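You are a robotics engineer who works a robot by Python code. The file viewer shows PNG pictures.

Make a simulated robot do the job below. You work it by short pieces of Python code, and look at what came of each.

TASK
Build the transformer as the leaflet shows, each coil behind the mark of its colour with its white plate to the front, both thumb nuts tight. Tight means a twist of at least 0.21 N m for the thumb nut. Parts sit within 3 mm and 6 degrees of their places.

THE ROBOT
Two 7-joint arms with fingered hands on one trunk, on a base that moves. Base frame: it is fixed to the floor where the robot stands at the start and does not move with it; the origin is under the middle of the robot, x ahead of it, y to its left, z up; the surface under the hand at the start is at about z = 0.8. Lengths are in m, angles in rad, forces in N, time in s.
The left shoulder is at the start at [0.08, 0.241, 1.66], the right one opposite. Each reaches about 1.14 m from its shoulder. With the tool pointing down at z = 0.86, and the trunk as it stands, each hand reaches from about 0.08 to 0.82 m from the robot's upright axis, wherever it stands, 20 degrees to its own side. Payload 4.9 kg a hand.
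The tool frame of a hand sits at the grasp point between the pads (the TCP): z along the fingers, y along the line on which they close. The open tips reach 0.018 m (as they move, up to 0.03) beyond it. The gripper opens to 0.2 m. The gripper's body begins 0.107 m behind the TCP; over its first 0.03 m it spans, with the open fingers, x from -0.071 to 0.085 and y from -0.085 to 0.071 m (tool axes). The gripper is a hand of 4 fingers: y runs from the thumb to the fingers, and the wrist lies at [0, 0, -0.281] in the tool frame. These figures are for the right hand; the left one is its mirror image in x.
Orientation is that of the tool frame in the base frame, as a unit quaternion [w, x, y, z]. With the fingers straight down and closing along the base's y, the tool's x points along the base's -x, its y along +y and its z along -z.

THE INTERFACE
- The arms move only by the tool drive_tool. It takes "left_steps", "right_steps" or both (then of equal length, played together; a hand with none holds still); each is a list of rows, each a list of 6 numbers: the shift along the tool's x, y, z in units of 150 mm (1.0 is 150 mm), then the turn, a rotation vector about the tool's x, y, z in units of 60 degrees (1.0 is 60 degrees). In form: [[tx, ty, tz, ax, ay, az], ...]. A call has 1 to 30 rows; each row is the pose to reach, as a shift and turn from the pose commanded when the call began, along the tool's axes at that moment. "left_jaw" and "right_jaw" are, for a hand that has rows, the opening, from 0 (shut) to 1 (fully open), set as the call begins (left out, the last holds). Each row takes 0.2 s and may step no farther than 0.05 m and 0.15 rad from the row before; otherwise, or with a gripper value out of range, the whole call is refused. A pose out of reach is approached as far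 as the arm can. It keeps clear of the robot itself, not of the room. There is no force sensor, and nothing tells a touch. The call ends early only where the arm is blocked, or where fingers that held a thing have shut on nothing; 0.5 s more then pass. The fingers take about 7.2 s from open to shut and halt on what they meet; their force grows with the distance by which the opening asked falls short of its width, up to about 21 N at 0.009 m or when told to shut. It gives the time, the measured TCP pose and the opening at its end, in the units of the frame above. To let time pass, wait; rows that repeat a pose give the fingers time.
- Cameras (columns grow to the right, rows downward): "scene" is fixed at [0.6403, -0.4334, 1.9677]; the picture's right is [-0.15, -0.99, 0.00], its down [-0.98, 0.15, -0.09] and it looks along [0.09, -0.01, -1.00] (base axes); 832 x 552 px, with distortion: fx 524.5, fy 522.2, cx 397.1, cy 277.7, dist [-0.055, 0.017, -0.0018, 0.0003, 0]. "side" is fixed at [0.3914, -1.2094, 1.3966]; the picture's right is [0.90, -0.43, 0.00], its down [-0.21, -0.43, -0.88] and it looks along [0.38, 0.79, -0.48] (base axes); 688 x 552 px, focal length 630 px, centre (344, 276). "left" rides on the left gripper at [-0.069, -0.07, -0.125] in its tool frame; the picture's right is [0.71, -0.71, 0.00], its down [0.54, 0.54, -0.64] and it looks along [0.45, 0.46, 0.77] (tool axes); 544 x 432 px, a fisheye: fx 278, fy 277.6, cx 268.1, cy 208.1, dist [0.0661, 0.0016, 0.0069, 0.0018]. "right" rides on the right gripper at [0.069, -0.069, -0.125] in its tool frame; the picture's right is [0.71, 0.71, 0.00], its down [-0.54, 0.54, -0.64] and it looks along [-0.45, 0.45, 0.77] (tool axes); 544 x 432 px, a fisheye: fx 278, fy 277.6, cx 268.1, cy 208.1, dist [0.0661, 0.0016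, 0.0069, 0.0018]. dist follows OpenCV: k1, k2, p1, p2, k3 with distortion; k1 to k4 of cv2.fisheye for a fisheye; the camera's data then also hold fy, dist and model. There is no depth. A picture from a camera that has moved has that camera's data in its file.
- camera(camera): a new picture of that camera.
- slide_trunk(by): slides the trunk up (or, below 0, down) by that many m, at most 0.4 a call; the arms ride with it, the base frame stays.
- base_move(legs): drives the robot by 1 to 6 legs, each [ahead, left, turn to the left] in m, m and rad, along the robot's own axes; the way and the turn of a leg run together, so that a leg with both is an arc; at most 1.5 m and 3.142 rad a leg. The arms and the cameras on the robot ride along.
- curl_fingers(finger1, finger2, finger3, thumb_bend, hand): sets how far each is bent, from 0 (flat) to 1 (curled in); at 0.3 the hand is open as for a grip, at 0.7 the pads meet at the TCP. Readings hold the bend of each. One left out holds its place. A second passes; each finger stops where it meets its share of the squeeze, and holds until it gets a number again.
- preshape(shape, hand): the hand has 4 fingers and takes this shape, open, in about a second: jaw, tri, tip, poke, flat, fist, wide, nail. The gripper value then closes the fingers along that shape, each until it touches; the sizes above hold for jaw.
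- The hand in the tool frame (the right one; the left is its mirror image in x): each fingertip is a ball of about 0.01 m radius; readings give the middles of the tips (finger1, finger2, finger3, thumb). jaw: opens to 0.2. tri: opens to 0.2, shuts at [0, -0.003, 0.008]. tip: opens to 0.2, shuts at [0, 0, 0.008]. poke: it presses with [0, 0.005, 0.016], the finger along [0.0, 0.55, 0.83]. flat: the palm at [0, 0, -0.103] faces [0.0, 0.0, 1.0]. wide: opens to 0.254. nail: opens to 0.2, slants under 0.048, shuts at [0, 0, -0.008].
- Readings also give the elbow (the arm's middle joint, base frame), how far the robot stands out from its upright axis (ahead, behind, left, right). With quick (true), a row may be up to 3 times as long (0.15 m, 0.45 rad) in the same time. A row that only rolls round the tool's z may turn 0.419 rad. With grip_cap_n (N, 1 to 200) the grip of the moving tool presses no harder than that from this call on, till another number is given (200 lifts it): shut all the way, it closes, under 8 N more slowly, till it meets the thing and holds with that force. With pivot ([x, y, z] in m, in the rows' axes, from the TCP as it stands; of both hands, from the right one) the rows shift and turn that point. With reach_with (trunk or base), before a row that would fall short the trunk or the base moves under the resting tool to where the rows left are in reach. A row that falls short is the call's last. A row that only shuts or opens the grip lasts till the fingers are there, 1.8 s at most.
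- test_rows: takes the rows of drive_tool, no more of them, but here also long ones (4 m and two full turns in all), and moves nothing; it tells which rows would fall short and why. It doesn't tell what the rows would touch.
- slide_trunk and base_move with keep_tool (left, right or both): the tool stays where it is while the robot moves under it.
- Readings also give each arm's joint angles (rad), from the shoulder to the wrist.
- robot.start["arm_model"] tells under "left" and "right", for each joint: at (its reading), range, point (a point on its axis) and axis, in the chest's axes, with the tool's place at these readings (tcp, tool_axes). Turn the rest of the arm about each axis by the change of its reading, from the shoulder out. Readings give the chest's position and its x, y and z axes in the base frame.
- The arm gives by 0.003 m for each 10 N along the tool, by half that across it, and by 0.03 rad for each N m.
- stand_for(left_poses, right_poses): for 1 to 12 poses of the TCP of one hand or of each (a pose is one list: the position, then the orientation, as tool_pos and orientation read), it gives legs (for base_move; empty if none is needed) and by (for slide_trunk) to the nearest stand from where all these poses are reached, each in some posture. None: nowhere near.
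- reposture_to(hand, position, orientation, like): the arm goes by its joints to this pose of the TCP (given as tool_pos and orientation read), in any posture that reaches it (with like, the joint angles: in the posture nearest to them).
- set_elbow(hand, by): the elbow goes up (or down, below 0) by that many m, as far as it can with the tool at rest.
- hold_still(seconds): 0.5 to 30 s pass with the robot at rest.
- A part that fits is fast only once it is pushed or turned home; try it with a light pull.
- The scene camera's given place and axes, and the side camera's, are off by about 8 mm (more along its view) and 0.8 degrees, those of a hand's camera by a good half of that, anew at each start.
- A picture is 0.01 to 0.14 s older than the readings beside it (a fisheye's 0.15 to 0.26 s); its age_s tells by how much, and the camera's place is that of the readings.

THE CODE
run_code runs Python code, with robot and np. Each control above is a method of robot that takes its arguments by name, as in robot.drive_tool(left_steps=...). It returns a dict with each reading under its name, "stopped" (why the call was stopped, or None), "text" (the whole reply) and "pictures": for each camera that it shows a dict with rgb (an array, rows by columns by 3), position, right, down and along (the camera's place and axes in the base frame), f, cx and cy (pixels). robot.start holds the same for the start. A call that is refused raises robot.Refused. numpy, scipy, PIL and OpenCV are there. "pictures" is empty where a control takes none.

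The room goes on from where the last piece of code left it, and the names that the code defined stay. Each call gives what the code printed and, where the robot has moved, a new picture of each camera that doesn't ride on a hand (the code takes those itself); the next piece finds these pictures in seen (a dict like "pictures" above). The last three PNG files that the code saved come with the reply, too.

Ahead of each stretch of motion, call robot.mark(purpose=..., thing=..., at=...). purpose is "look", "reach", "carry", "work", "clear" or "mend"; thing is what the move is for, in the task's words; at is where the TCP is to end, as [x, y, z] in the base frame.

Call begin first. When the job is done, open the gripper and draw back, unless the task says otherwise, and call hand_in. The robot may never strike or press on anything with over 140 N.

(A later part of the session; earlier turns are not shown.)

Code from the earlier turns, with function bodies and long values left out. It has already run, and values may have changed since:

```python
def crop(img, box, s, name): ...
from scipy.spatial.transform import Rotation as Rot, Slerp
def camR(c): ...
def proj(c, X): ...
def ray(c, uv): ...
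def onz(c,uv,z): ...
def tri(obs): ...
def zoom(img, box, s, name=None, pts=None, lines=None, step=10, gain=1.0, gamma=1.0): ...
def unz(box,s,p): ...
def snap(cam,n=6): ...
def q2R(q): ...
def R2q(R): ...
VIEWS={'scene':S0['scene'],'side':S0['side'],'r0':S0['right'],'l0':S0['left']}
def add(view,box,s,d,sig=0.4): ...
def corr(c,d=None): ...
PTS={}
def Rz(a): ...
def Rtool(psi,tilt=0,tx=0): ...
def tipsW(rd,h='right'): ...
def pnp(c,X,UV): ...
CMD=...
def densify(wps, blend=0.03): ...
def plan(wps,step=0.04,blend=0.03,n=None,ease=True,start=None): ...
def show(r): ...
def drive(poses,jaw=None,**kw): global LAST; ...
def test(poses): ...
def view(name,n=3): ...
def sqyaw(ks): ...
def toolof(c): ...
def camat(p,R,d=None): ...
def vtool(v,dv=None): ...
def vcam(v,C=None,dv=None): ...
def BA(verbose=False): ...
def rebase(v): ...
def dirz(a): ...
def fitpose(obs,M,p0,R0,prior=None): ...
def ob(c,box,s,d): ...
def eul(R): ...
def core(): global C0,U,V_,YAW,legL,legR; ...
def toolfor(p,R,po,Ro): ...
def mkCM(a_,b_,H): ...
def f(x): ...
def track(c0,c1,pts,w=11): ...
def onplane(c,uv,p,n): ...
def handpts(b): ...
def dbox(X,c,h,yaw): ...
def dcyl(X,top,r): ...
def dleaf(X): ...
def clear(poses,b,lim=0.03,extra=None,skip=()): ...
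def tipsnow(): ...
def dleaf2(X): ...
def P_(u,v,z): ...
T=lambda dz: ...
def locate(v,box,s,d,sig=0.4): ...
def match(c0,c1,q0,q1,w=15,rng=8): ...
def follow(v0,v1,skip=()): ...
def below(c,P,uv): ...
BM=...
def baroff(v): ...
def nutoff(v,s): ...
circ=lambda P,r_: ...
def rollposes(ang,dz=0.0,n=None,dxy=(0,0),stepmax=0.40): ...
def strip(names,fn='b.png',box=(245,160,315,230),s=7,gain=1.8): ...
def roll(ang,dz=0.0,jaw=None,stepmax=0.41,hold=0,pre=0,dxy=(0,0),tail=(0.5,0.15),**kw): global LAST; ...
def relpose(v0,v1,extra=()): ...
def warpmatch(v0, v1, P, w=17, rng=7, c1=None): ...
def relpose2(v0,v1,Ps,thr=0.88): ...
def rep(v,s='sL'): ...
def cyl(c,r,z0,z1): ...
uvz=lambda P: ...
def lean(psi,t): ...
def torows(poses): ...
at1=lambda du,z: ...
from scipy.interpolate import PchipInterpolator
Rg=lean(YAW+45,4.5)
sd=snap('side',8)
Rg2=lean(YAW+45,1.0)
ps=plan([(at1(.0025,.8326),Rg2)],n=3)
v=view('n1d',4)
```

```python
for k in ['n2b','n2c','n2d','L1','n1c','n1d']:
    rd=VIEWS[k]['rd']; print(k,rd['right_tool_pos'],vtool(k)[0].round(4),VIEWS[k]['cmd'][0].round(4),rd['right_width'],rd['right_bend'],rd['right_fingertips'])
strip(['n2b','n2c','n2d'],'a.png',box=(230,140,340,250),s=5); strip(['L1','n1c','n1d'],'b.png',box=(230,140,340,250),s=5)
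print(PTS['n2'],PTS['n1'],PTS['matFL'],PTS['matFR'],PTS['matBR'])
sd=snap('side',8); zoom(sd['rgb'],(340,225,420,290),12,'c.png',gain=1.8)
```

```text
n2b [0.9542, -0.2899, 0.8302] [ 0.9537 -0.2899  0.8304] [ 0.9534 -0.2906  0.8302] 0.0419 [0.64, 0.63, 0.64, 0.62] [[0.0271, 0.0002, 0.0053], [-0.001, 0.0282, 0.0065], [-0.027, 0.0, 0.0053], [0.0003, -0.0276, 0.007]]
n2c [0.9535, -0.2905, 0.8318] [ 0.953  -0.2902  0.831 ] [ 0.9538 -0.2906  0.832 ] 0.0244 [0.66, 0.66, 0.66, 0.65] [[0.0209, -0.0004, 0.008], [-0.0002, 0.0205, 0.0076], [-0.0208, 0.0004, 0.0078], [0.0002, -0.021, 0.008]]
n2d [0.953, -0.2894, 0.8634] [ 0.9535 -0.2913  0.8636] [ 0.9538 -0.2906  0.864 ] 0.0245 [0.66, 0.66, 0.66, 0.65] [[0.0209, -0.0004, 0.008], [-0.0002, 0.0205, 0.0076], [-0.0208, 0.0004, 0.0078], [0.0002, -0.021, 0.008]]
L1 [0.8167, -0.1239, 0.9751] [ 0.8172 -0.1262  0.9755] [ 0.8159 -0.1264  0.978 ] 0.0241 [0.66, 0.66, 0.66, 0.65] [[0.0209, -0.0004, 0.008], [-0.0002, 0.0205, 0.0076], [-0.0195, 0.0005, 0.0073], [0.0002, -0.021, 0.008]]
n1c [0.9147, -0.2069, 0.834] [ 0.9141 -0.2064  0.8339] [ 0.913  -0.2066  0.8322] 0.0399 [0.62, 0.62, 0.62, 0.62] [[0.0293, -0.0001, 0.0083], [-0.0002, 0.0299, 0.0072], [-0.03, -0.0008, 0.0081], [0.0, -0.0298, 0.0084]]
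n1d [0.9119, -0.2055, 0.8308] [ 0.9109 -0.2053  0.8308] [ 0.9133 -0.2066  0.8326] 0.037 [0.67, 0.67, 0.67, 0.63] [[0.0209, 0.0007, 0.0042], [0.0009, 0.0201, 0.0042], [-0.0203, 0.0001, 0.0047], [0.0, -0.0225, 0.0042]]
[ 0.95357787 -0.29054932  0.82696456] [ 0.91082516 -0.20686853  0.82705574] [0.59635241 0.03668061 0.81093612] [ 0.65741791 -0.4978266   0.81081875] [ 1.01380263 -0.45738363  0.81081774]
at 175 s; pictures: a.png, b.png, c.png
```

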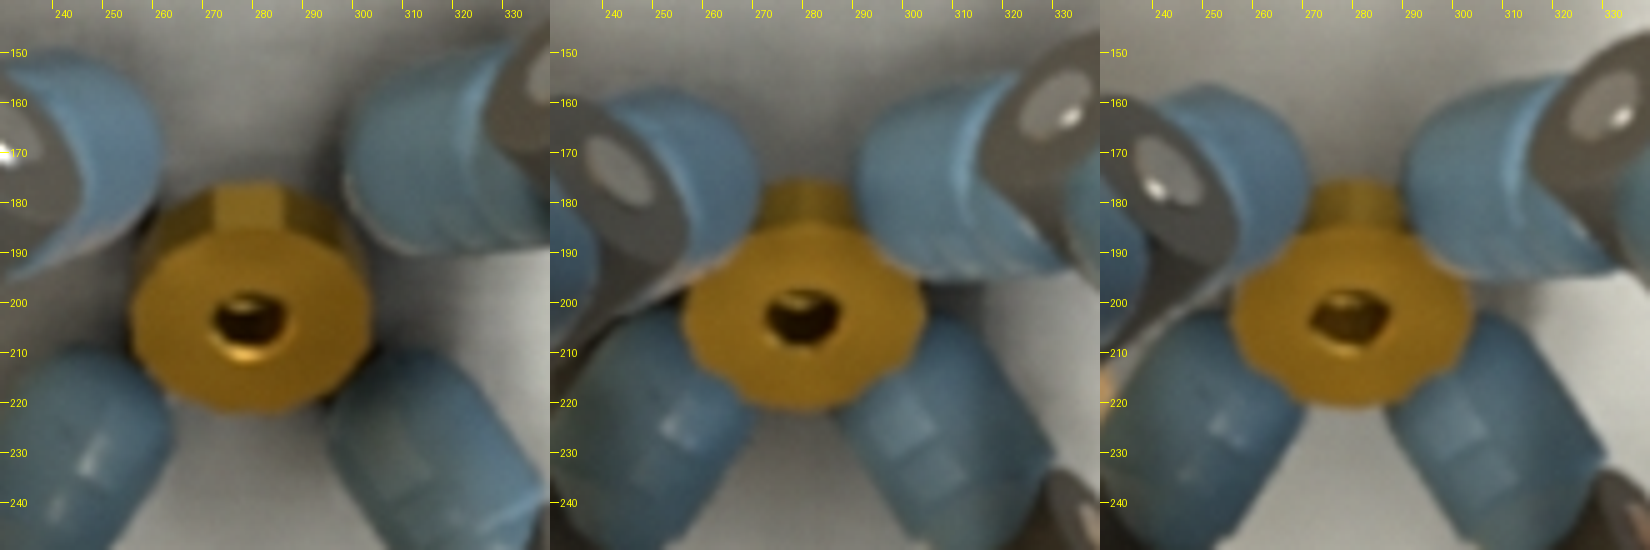

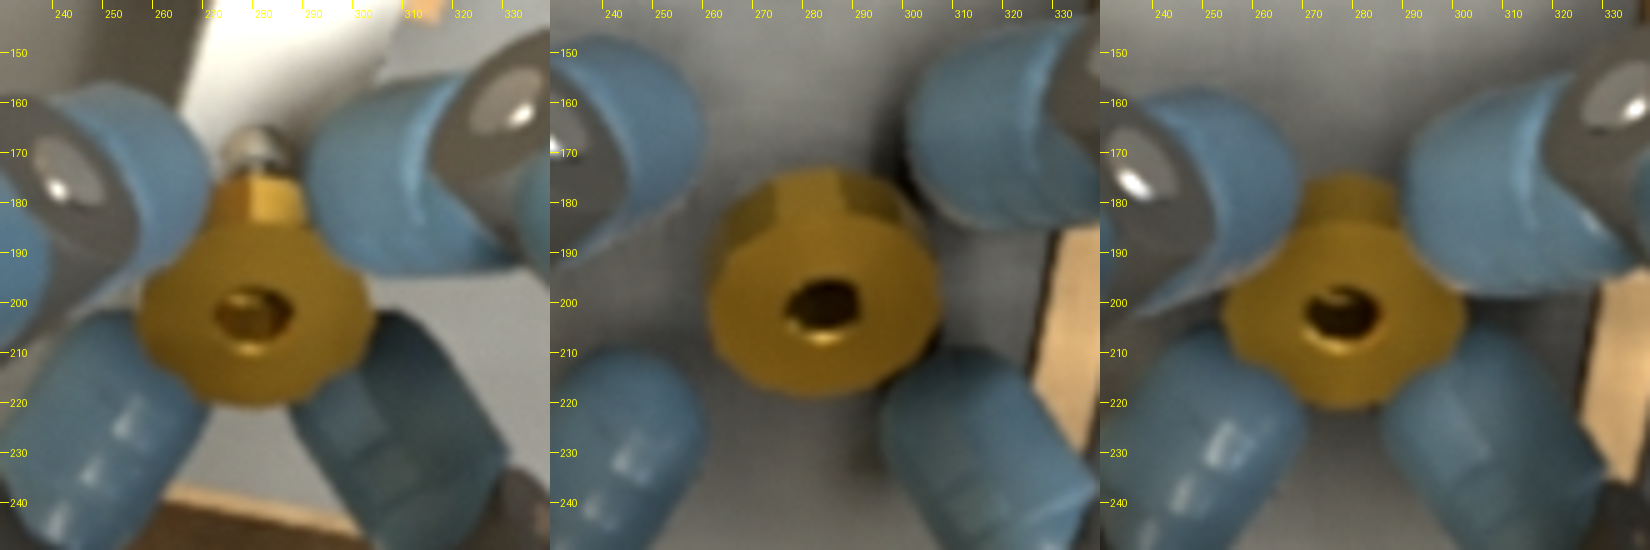

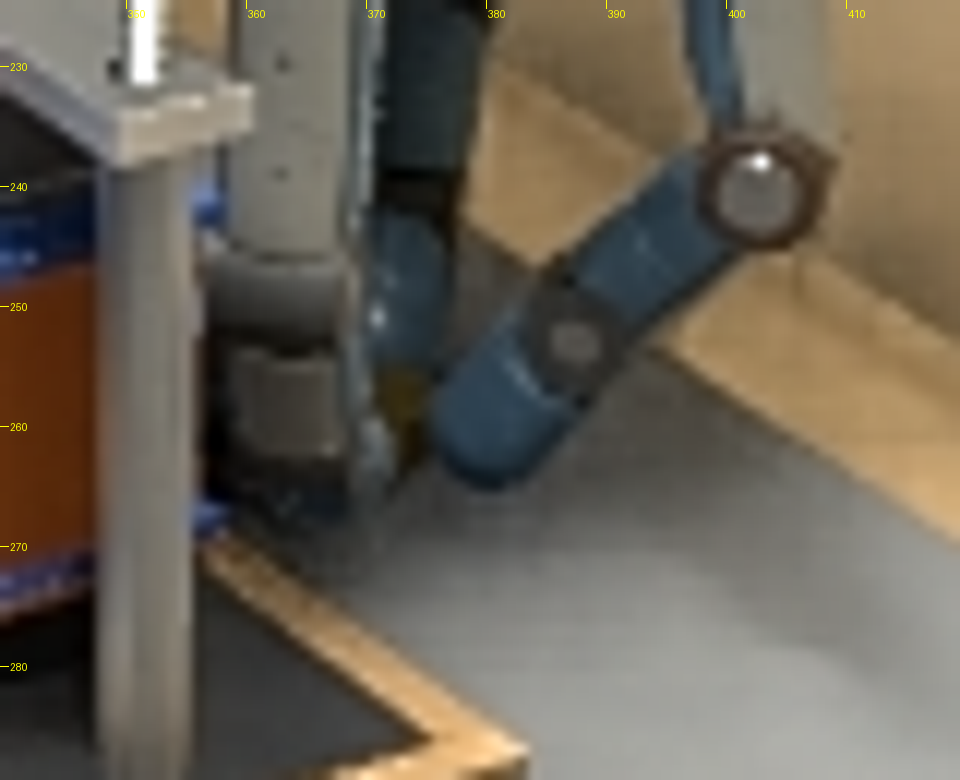

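```python
p0,R0=CMD
robot.mark(purpose='reach',thing='thumb nut',at=[0.9115,-0.206,0.832])
d=np.array([0.0005,-0.0005,0.0013])
r=drive([(p0+d,R0)]*3,jaw=0.0,grip_cap_n=10)
v=view('n1e',4); follow('n1d','n1e'); rep('n1e','n1')
strip(['n2c','n1d','n1e'],box=(230,140,340,250),s=5)
```

```text
t 175.8 stopped None pos [0.9129, -0.2057, 0.8321] err mm [-0.9  1.4 -1.8] mrad [ 7.8 12.1  0.4]
 w 0.0367 jaw [0.67, 0.67, 0.67, 0.63] [[0.0204, -0.0002, 0.0047], [0.0009, 0.0201, 0.0042], [-0.0203, 0.0001, 0.0047], [0.0, -0.0225, 0.0042]]
 q [-1.768, -0.84, 1.363, 1.325, 0.895, -1.269, -1.806] elbow [0.5939, -0.421, 1.2707] chest [0.1657, -0.0338, 1.5739]
n1e dv [ -2.    1.7  -0.5 -10.9  -7.4   9.5] res [[2.5, -1.0], [-1.3, -1.3], [-0.7, -0.2], [-0.3, 0.1], [-0.5, 1.0], [0.4, 1.0]]
n1e TCP [ 0.9111 -0.2057  0.8312] vs cmd [-2.7  1.4 -2.7] [-4.5  2.4  7.6] stud in tool [ 1.  -0.6  4.1]
at 176 s; pictures: scene, side, b.png
```

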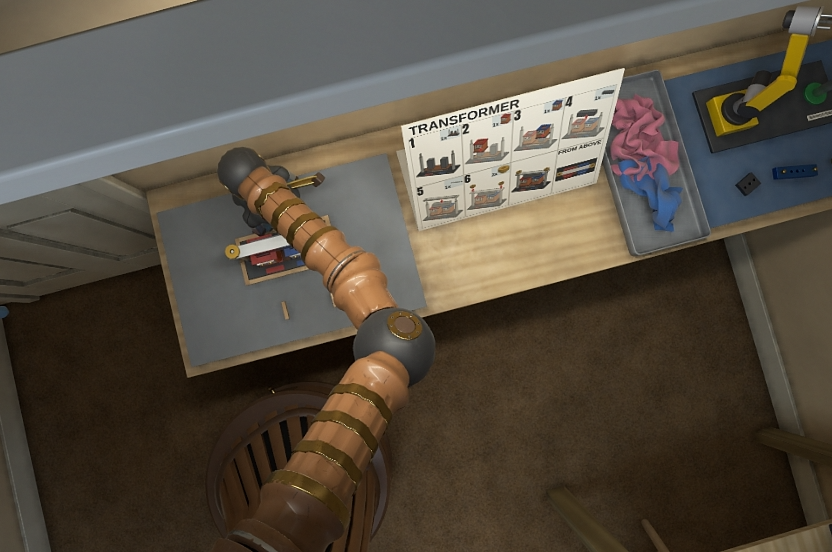

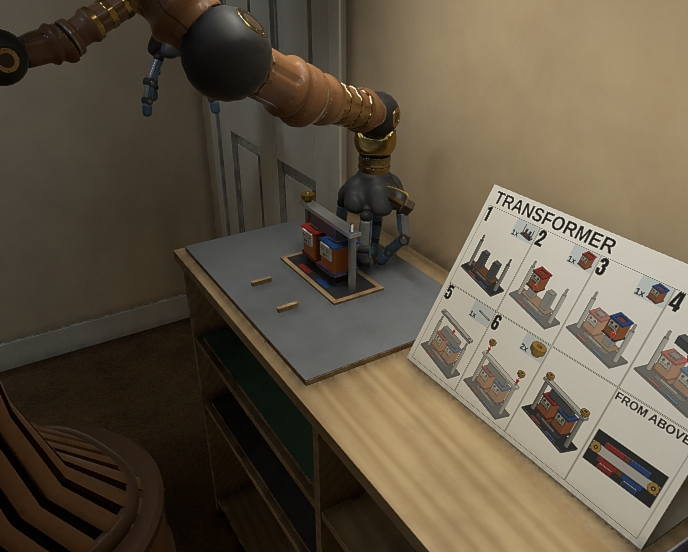

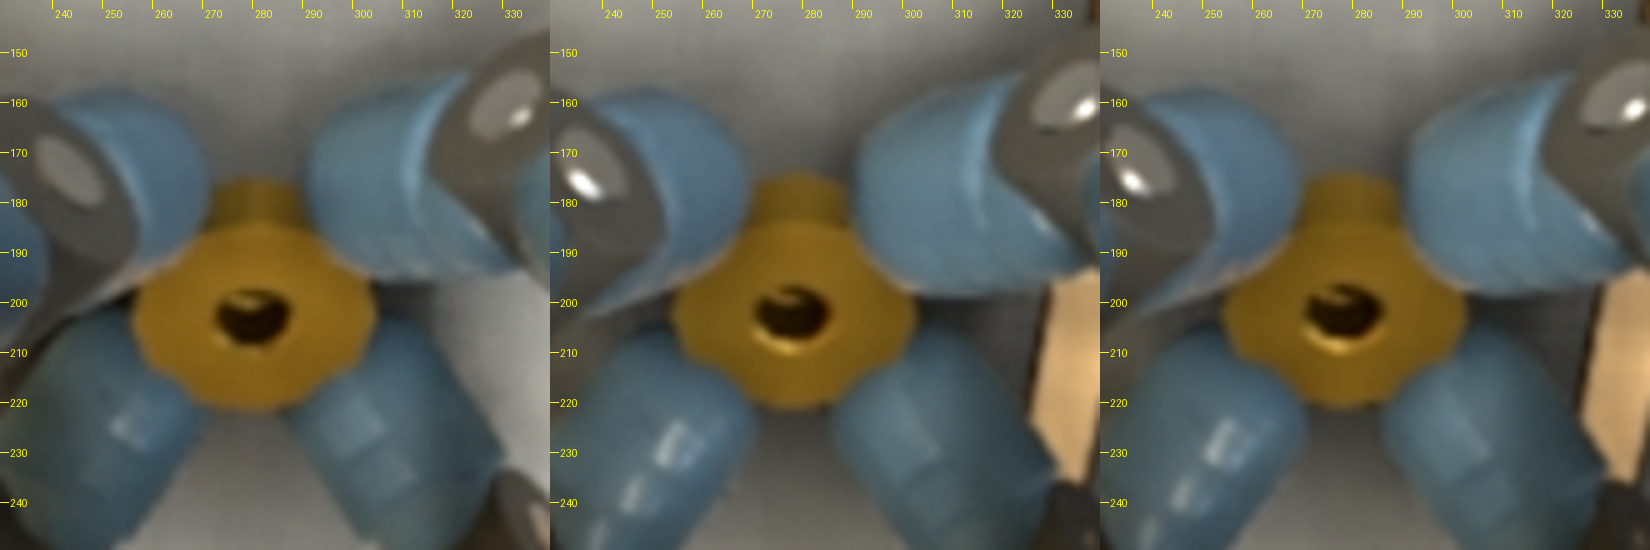

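```python
p0,R0=CMD
tgt=p0+0.008*U+[0,0,0.0008]
robot.mark(purpose='mend',thing='thumb nut',at=[0.919,-0.205,0.8325])
r=drive(plan([(tgt,lean(YAW+45,0))],n=3))
v=view('n1f',4); follow('n1e','n1f',skip=('n1',)); rep('n1f','n1')
r=drive([tuple(CMD)],jaw=0.2)
v=view('n1g',4); follow('n1f','n1g',skip=('n1',)); rep('n1g','n1')
strip(['n1e','n1f','n1g'],box=(230,140,340,250),s=5); zoom(v['rgb'],(0,0,544,432),2,'c.png',step=50)
```

```text
t 176.7 stopped None pos [0.9229, -0.2048, 0.8335] err mm [ 1.1  1.4 -1.2] mrad [ 6.4  9.7 -5.8]
 w 0.0367 jaw [0.67, 0.67, 0.67, 0.63] [[0.0204, -0.0002, 0.0047], [0.0009, 0.0201, 0.0042], [-0.0203, 0.0001, 0.0047], [0.0, -0.0225, 0.0042]]
 q [-1.777, -0.843, 1.372, 1.318, 0.887, -1.258, -1.798] elbow [0.6002, -0.4207, 1.2694] chest [0.1659, -0.0337, 1.5739]
n1f dv [-0.  -0.4  0.5 -4.3 -2.3  1.4] res [[-0.1, -0.3], [0.5, 0.2], [0.0, -0.6], [-0.3, 0.3], [-0.1, 0.2]]
n1f TCP [ 0.9208 -0.2062  0.8348] vs cmd [-1.  -0.1  0.1] [-0.5  6.8 -5.1] stud in tool [6.7 7.3 7.8]
t 177.4 stopped None pos [0.9226, -0.2048, 0.8333] err mm [ 0.8  1.4 -1.4] mrad [ 6.4  9.7 -5.8]
 w 0.0382 jaw [0.66, 0.67, 0.66, 0.63] [[0.0227, -0.0004, 0.0051], [0.0001, 0.022, 0.0049], [-0.0225, 0.0002, 0.0053], [0.0, -0.0241, 0.006]]
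 q [-1.777, -0.843, 1.37, 1.318, 0.887, -1.257, -1.798] elbow [0.6002, -0.4207, 1.2694] chest [0.1658, -0.0338, 1.5739]
n1g dv [ 0.6  0.   0.9 -4.6 -5.2  1.5] res [[-0.0, -0.4], [0.5, 0.3], [-0.2, -0.8], [-0.4, 0.4], [-0.1, 0.3]]
n1g TCP [ 0.9212 -0.2058  0.835 ] vs cmd [-0.5  0.3  0.3] [-0.5  3.5 -4.9] stud in tool [7.3 7.4 8. ]
at 178 s; pictures: scene, side, b.png, c.png
```

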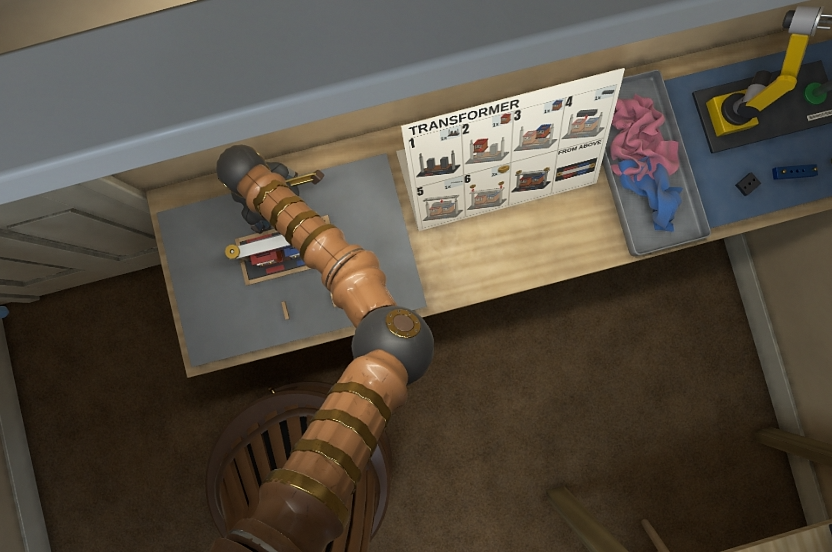

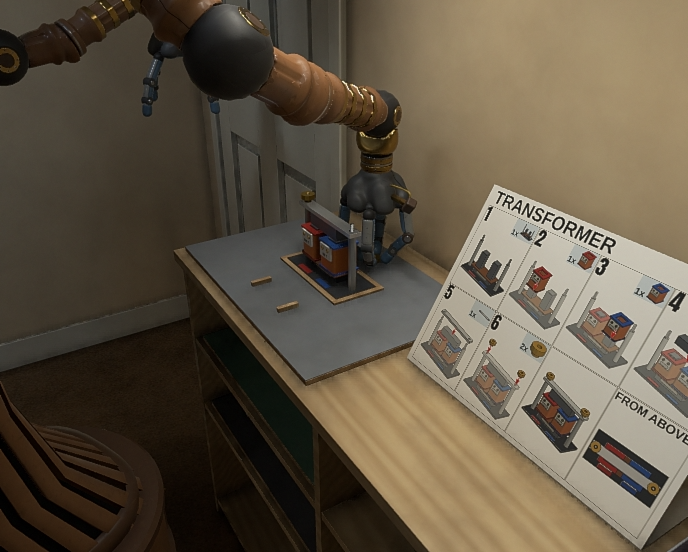

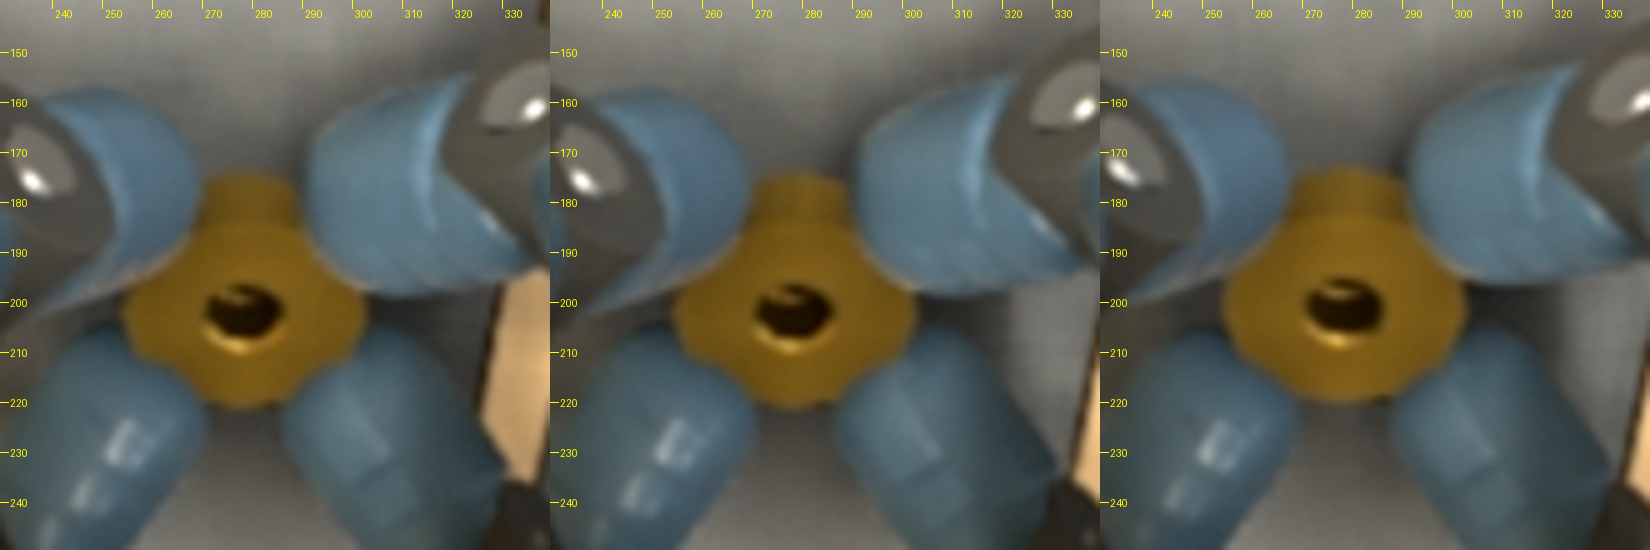

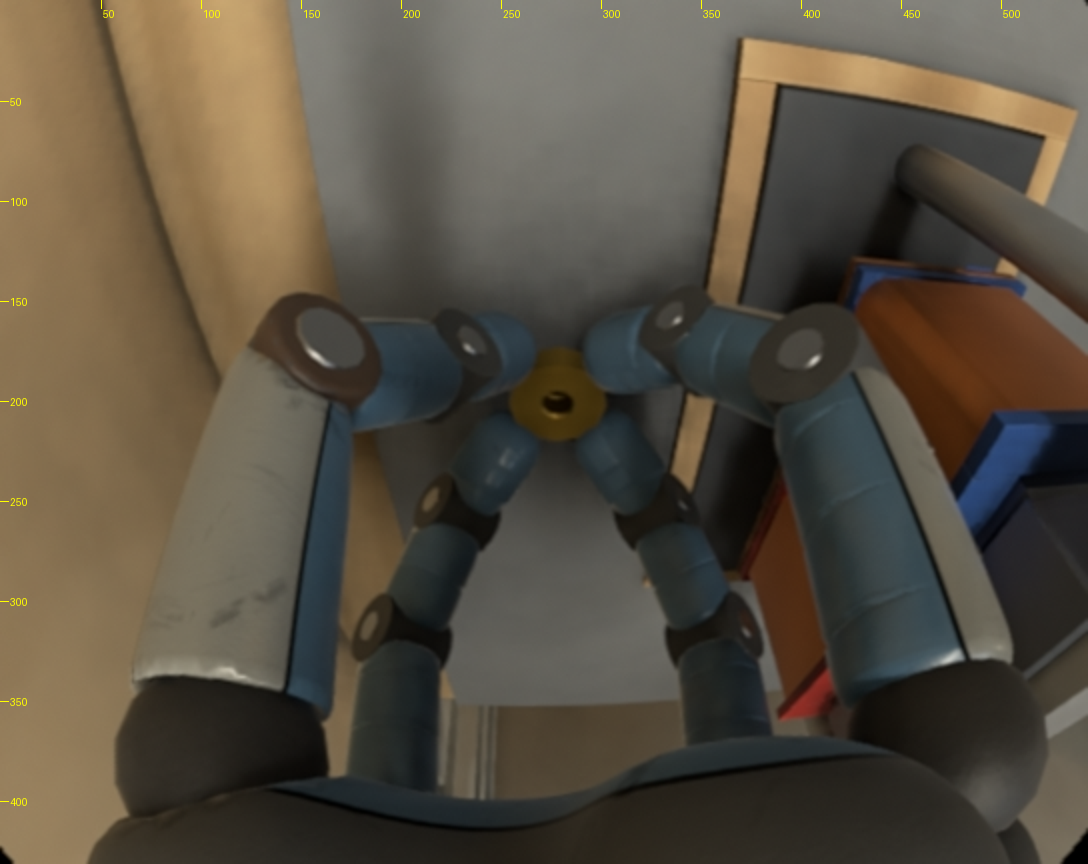

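```python
p0,R0=CMD
robot.mark(purpose='mend',thing='thumb nut',at=[0.921,-0.206,0.8328])
r=drive([(p0+[0,0,-0.001],R0),(p0+[0,0,-0.002],R0),(p0+[0,0,-0.0025],R0)],jaw=0.25)
v=view('n1h',4); follow('n1g','n1h',skip=('n1',)); rep('n1h','n1')
strip(['n2b','n1g','n1h'],box=(230,140,340,250),s=5); zoom(v['rgb'],(0,0,544,432),2,'c.png',step=50)
```

```text
t 178.7 stopped None pos [0.9211, -0.206, 0.8313] err mm [-0.7  0.2 -0.9] mrad [ 8.2 10.6 -5.8]
 w 0.0496 jaw [0.6, 0.6, 0.6, 0.6] [[0.0342, 0.0002, 0.0084], [-0.0003, 0.0344, 0.0077], [-0.0341, 0.0, 0.008], [-0.0003, -0.0341, 0.0082]]
 q [-1.778, -0.841, 1.37, 1.312, 0.887, -1.253, -1.799] elbow [0.5993, -0.4197, 1.2719] chest [0.1657, -0.0338, 1.5739]
n1h dv [-0.3  0.8  0.9 -2.1 -7.3  2. ] res [[-0.0, -0.4], [0.5, 0.4], [-0.2, -0.8], [-0.5, 0.4], [0.0, 0.3]]
n1h TCP [ 0.9209 -0.206   0.8333] vs cmd [-0.9  0.1  1.1] [ 0.6  4.7 -5.9] stud in tool [6.9 7.3 6.3]
at 179 s; pictures: scene, side, b.png, c.png
```

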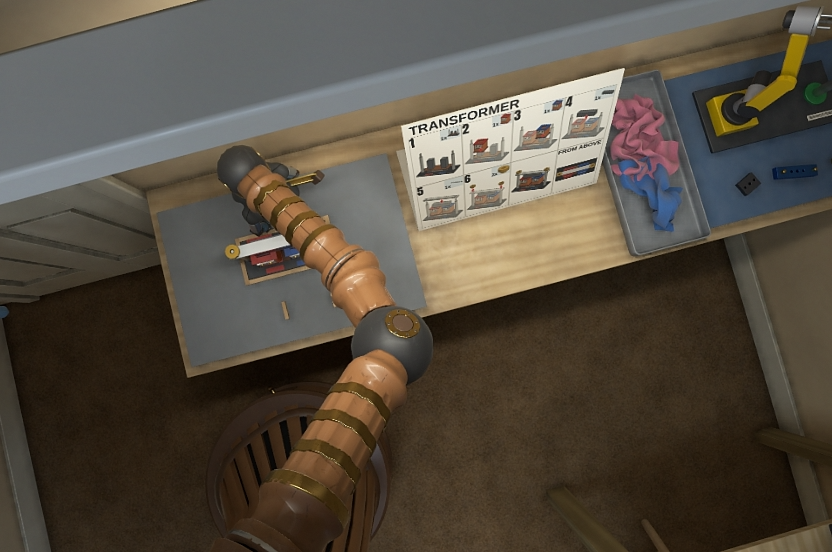

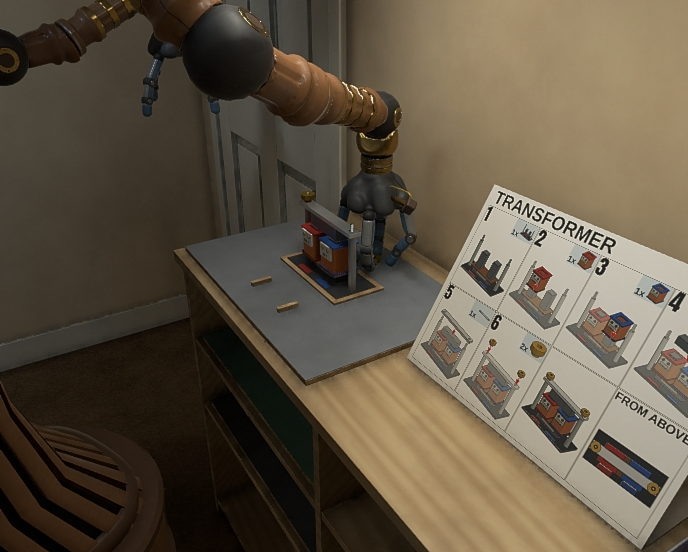

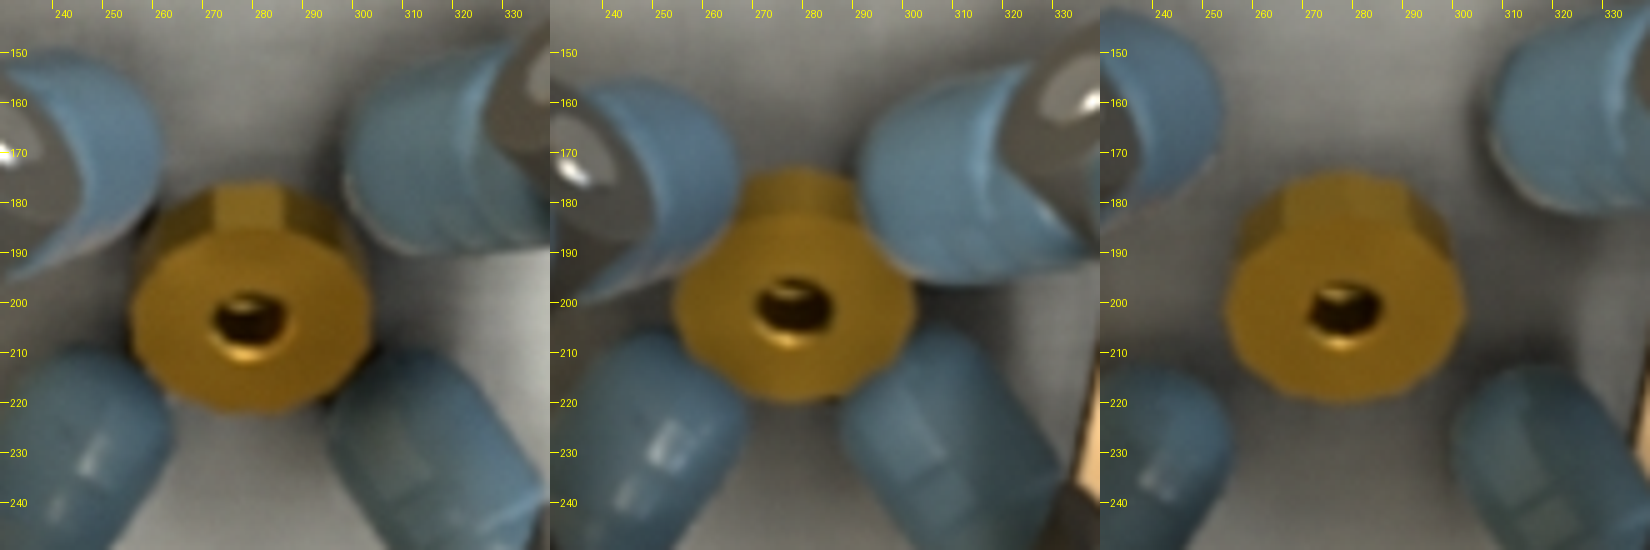

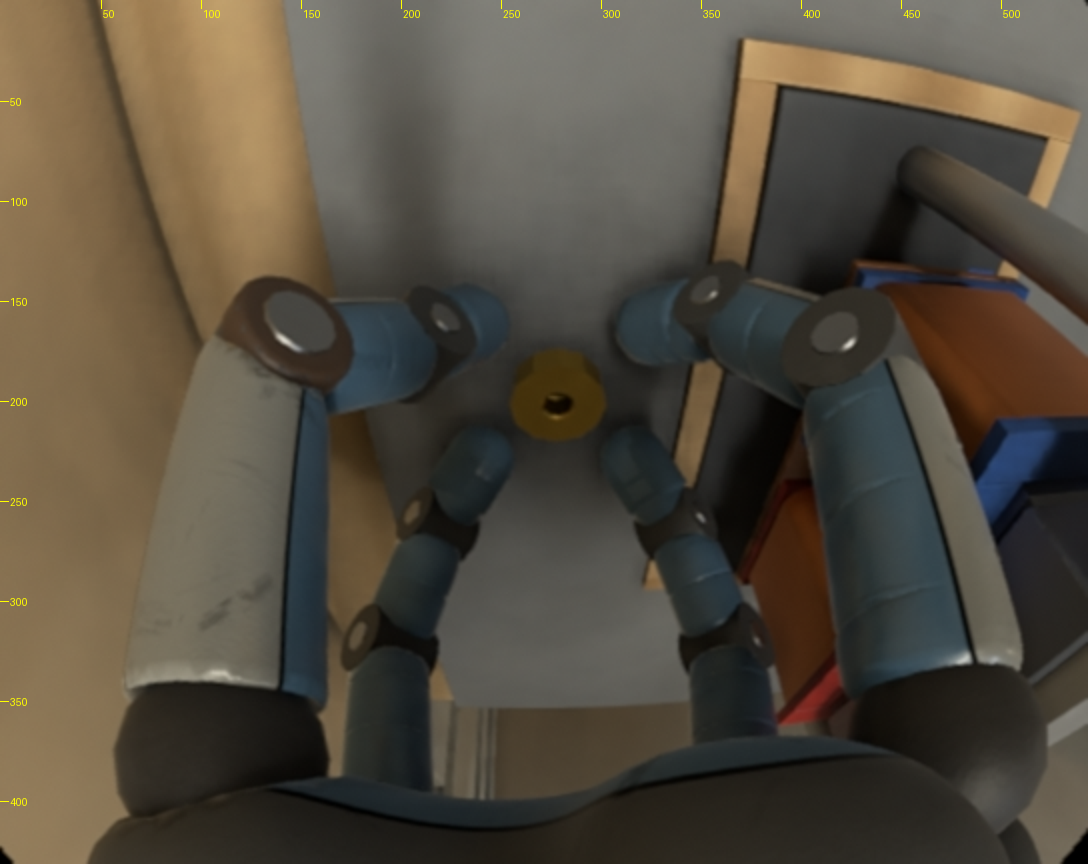

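```python
p0,R0=CMD
robot.mark(purpose='reach',thing='thumb nut',at=[0.921,-0.206,0.8325])
r=drive([(p0+[0,0,-0.0005],R0)]*5,jaw=0.0,grip_cap_n=10)
v=view('n1i',4); follow('n1h','n1i',skip=('n1',)); rep('n1i','n1')
strip(['n2c','n1h','n1i'],box=(230,140,340,250),s=5)
```

```text
t 181.2 stopped None pos [0.9206, -0.206, 0.8309] err mm [-1.2  0.2 -0.8] mrad [ 6.4  9.7 -5.8]
 w 0.0245 jaw [0.66, 0.66, 0.66, 0.65] [[0.0196, -0.0004, 0.008], [-0.0001, 0.0186, 0.0078], [-0.0214, 0.0007, 0.0073], [-0.0001, -0.022, 0.0079]]
 q [-1.777, -0.84, 1.37, 1.312, 0.885, -1.253, -1.799] elbow [0.597, -0.419, 1.2692] chest [0.1657, -0.0338, 1.5739]
n1i dv [ 0.1  0.7  0.5 -2.9 -7.6  2.2] res [[-0.1, -0.3], [0.6, 0.2], [-0.2, -0.7], [-0.5, 0.3], [-0.0, 0.3]]
n1i TCP [ 0.9207 -0.2061  0.8326] vs cmd [-1.1  0.1  0.9] [-0.1  4.5 -5.8] stud in tool [6.8 7.2 5.6]
at 181 s; pictures: scene, side, b.png
```

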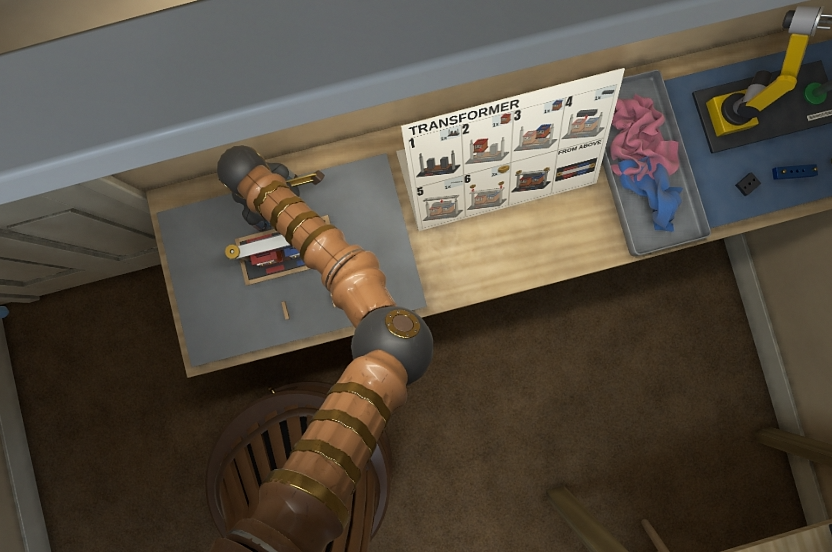

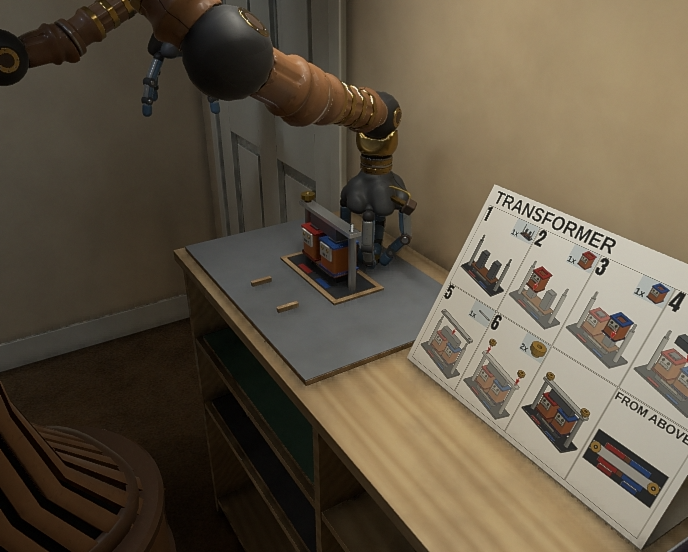

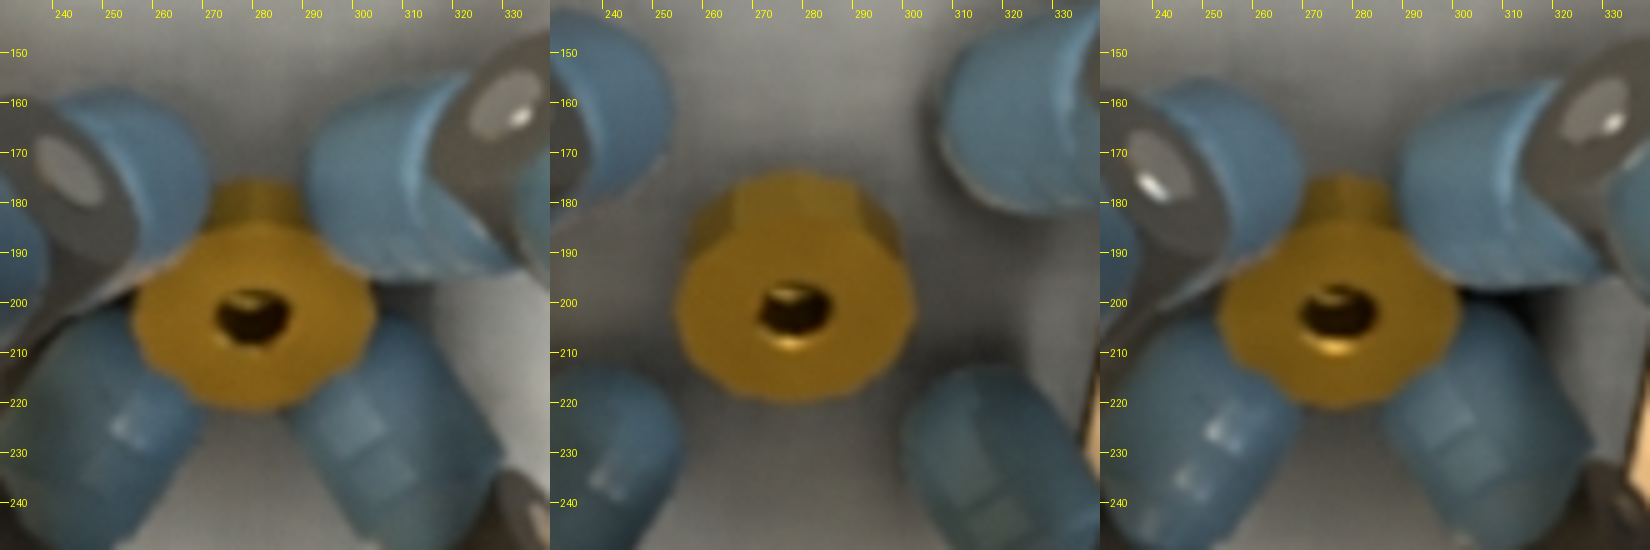

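```python
rebase('n1i')
pn=np.array([-0.0016,-0.0004,0.0052]); NH=0.015
Rs=Rtool(YAW+60)
above=PTS['sR']+[0,0,0.006]-Rs@(pn+[0,0,NH]); print(above)
p0,R0=CMD
n=15
tk=np.array([0,1,3,6,9,12,15])
Pk=np.array([p0,p0+[0,0,0.005],p0+[0,0,0.026]+0.003*U,P_(0.094,-0.028,0.912),P_(0.064,-0.062,0.960),P_(0.016,-0.079,0.978),above])
pp=PchipInterpolator(tk,Pk); sl=Slerp([0,3,13,15],Rot.from_matrix([R0,R0,Rs,Rs]))
path=[(pp(i),sl(i).as_matrix()) for i in range(1,n+1)]
load=np.array([pn+[r_*np.cos(a),r_*np.sin(a),z_] for a in np.arange(12)*np.pi/6 for r_,z_ in ((.0142,.0098),(.008,NH))])
m=clear(path,[.66]*4,lim=0.04,extra=load,skip=('n1','mat'))
clear(path[3:],[.66]*4,lim=0.04,extra=load,skip=('n1','mat'))
test(path)
if m>0.004:
    robot.mark(purpose='carry',thing='thumb nut',at=[float(x) for x in above-[0,0,0.016]])
    r=drive(path)
    v=view('R1',4); zoom(v['rgb'],(0,0,544,432),2,'c.png',step=50,pts=proj(vcam('R1'),np.array([PTS[k] for k in ['foFR','fiFR','foBR','fiBR','wBR','wFR','sR','sL','matFR','matBR','matFL']])))
    strip(['L1','n1i','R1'],box=(230,140,340,250),s=5)
```

```text
rebase [-1.1  0.1  0.9] [-0.1  4.5 -5.8]
[ 0.83315003 -0.29009816  0.974781  ]
{'shelf': (22.5, 'wrist', 9.75), 'postR': (7.5, 'load', 14), 'red': (6.8, 'f2', 0), 'legR': (23.1, 'f1', 0), 'frame': (19.7, 'f1', 0), 'blue': (6.2, 'f1', 0), 'yoke': (23.2, 'f2', 3.5), 'bar': (19.9, 'load', 14)}
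{'shelf': (22.5, 'wrist', 6.75), 'postR': (7.5, 'load', 11), 'red': (16.2, 'f2', 0), 'legR': (31.0, 'f1', 0), 'blue': (17.5, 'f1', 0), 'yoke': (23.2, 'f2', 0.5), 'bar': (19.9, 'load', 11)}
every row is in reach
right fingertips at the last pose, as now bent (base frame): [[0.826, -0.309, 0.965], [0.817, -0.283, 0.965], [0.843, -0.272, 0.966], [0.854, -0.3, 0.965]]
t 184.5 stopped None pos [0.8341, -0.2919, 0.9722] err mm [ 0.9 -1.8 -2.6] mrad [ 6.7  4.4 -3.2]
 w 0.0241 jaw [0.66, 0.66, 0.66, 0.65] [[0.0202, -0.0008, 0.0083], [-0.0001, 0.0186, 0.0078], [-0.0214, 0.0007, 0.0073], [-0.0001, -0.022, 0.0079]]
 q [-1.344, -0.92, 1.311, 1.847, 0.883, -1.536, -2.056] elbow [0.49, -0.5263, 1.2934] chest [0.1647, -0.035, 1.5743]
at 185 s; pictures: scene, side, c.png, b.png
```

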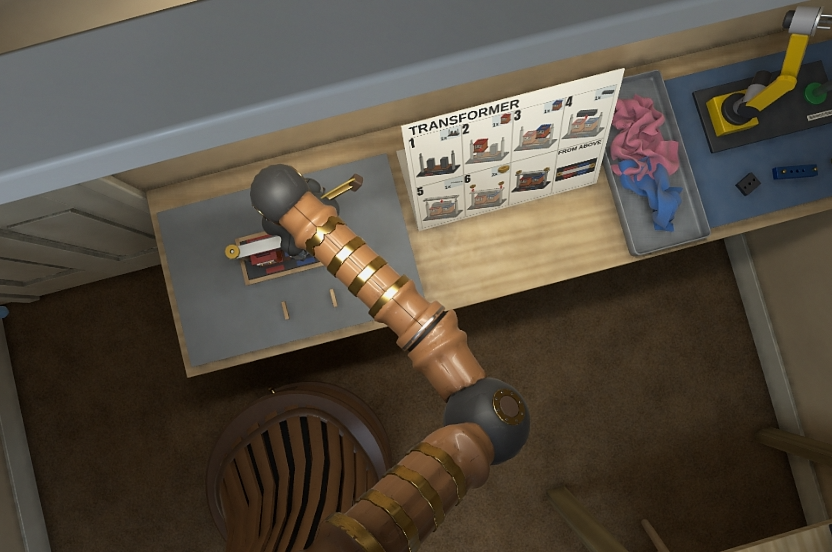

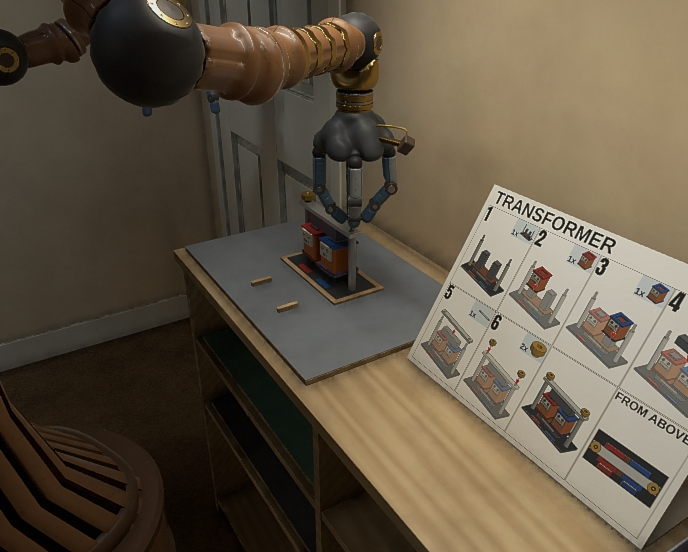

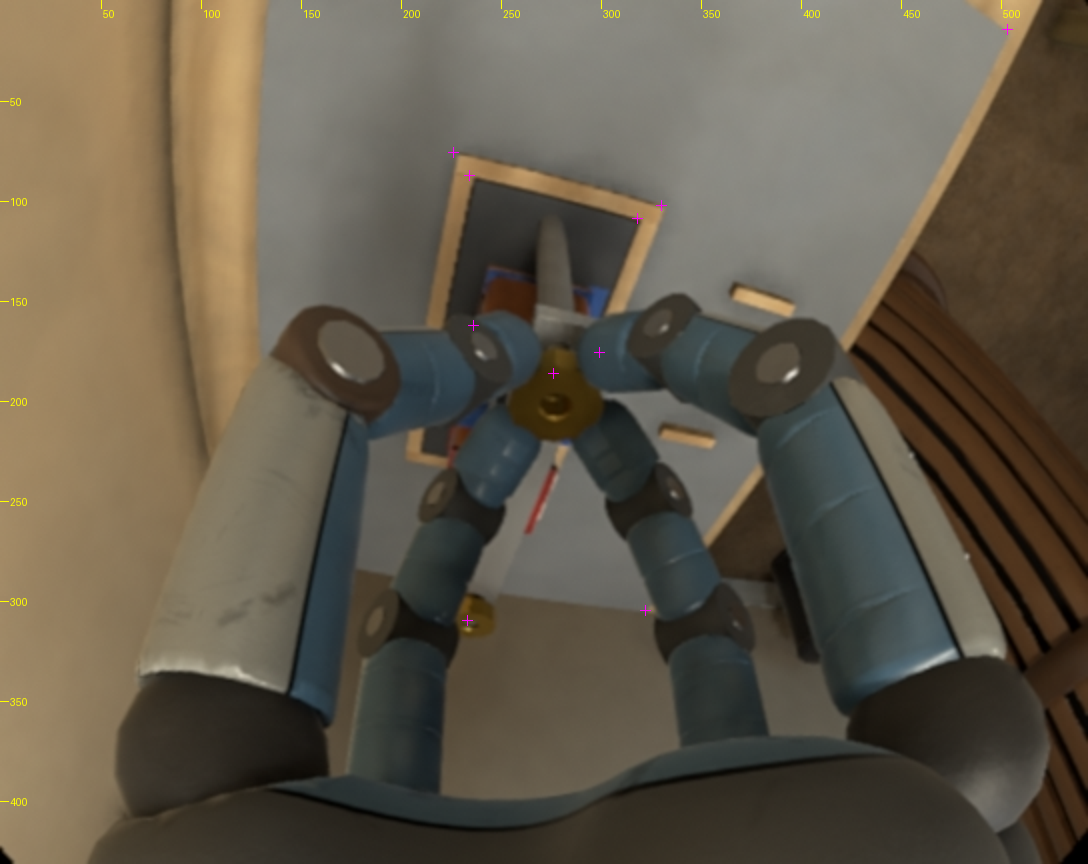

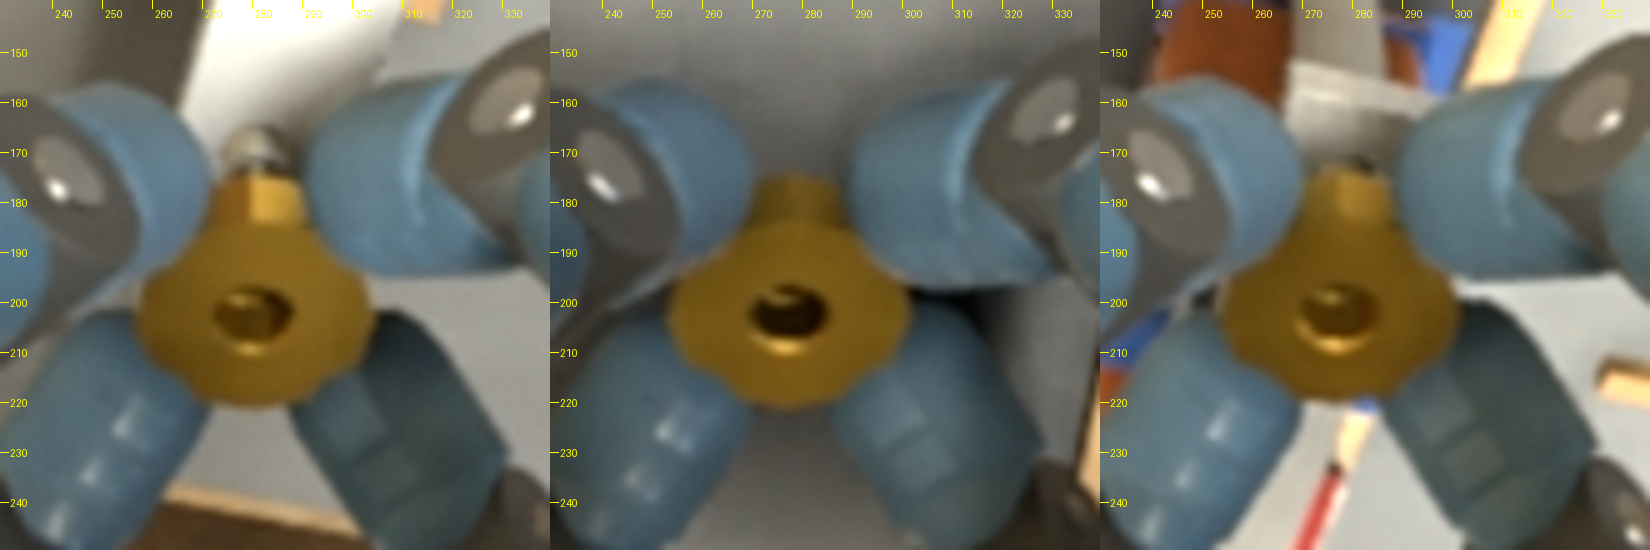

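```python
zoom(v['rgb'],(190,65,350,245),6,'a.png',gain=1.5)
zoom(v['rgb'],(215,280,275,335),12,'b.png',gain=1.8)
zoom(v['rgb'],(470,0,530,50),12,'c.png',gain=1.3)
print(BM)
```

```text
{'hR': [-0.0818, 0, 0], 'hL': [0.0818, 0, 0], 'cBR': [-0.0947, -0.012, 0], 'cFR': [-0.0947, 0.012, 0], 'cBL': [0.0947, -0.012, 0], 'cFL': [0.0947, 0.012, 0], 'bFR': [-0.0947, 0.012, -0.008], 'bBR': [-0.0947, -0.012, -0.008], 'bFL': [0.0947, 0.012, -0.008]}
at 185 s; pictures: a.png, b.png, c.png
```

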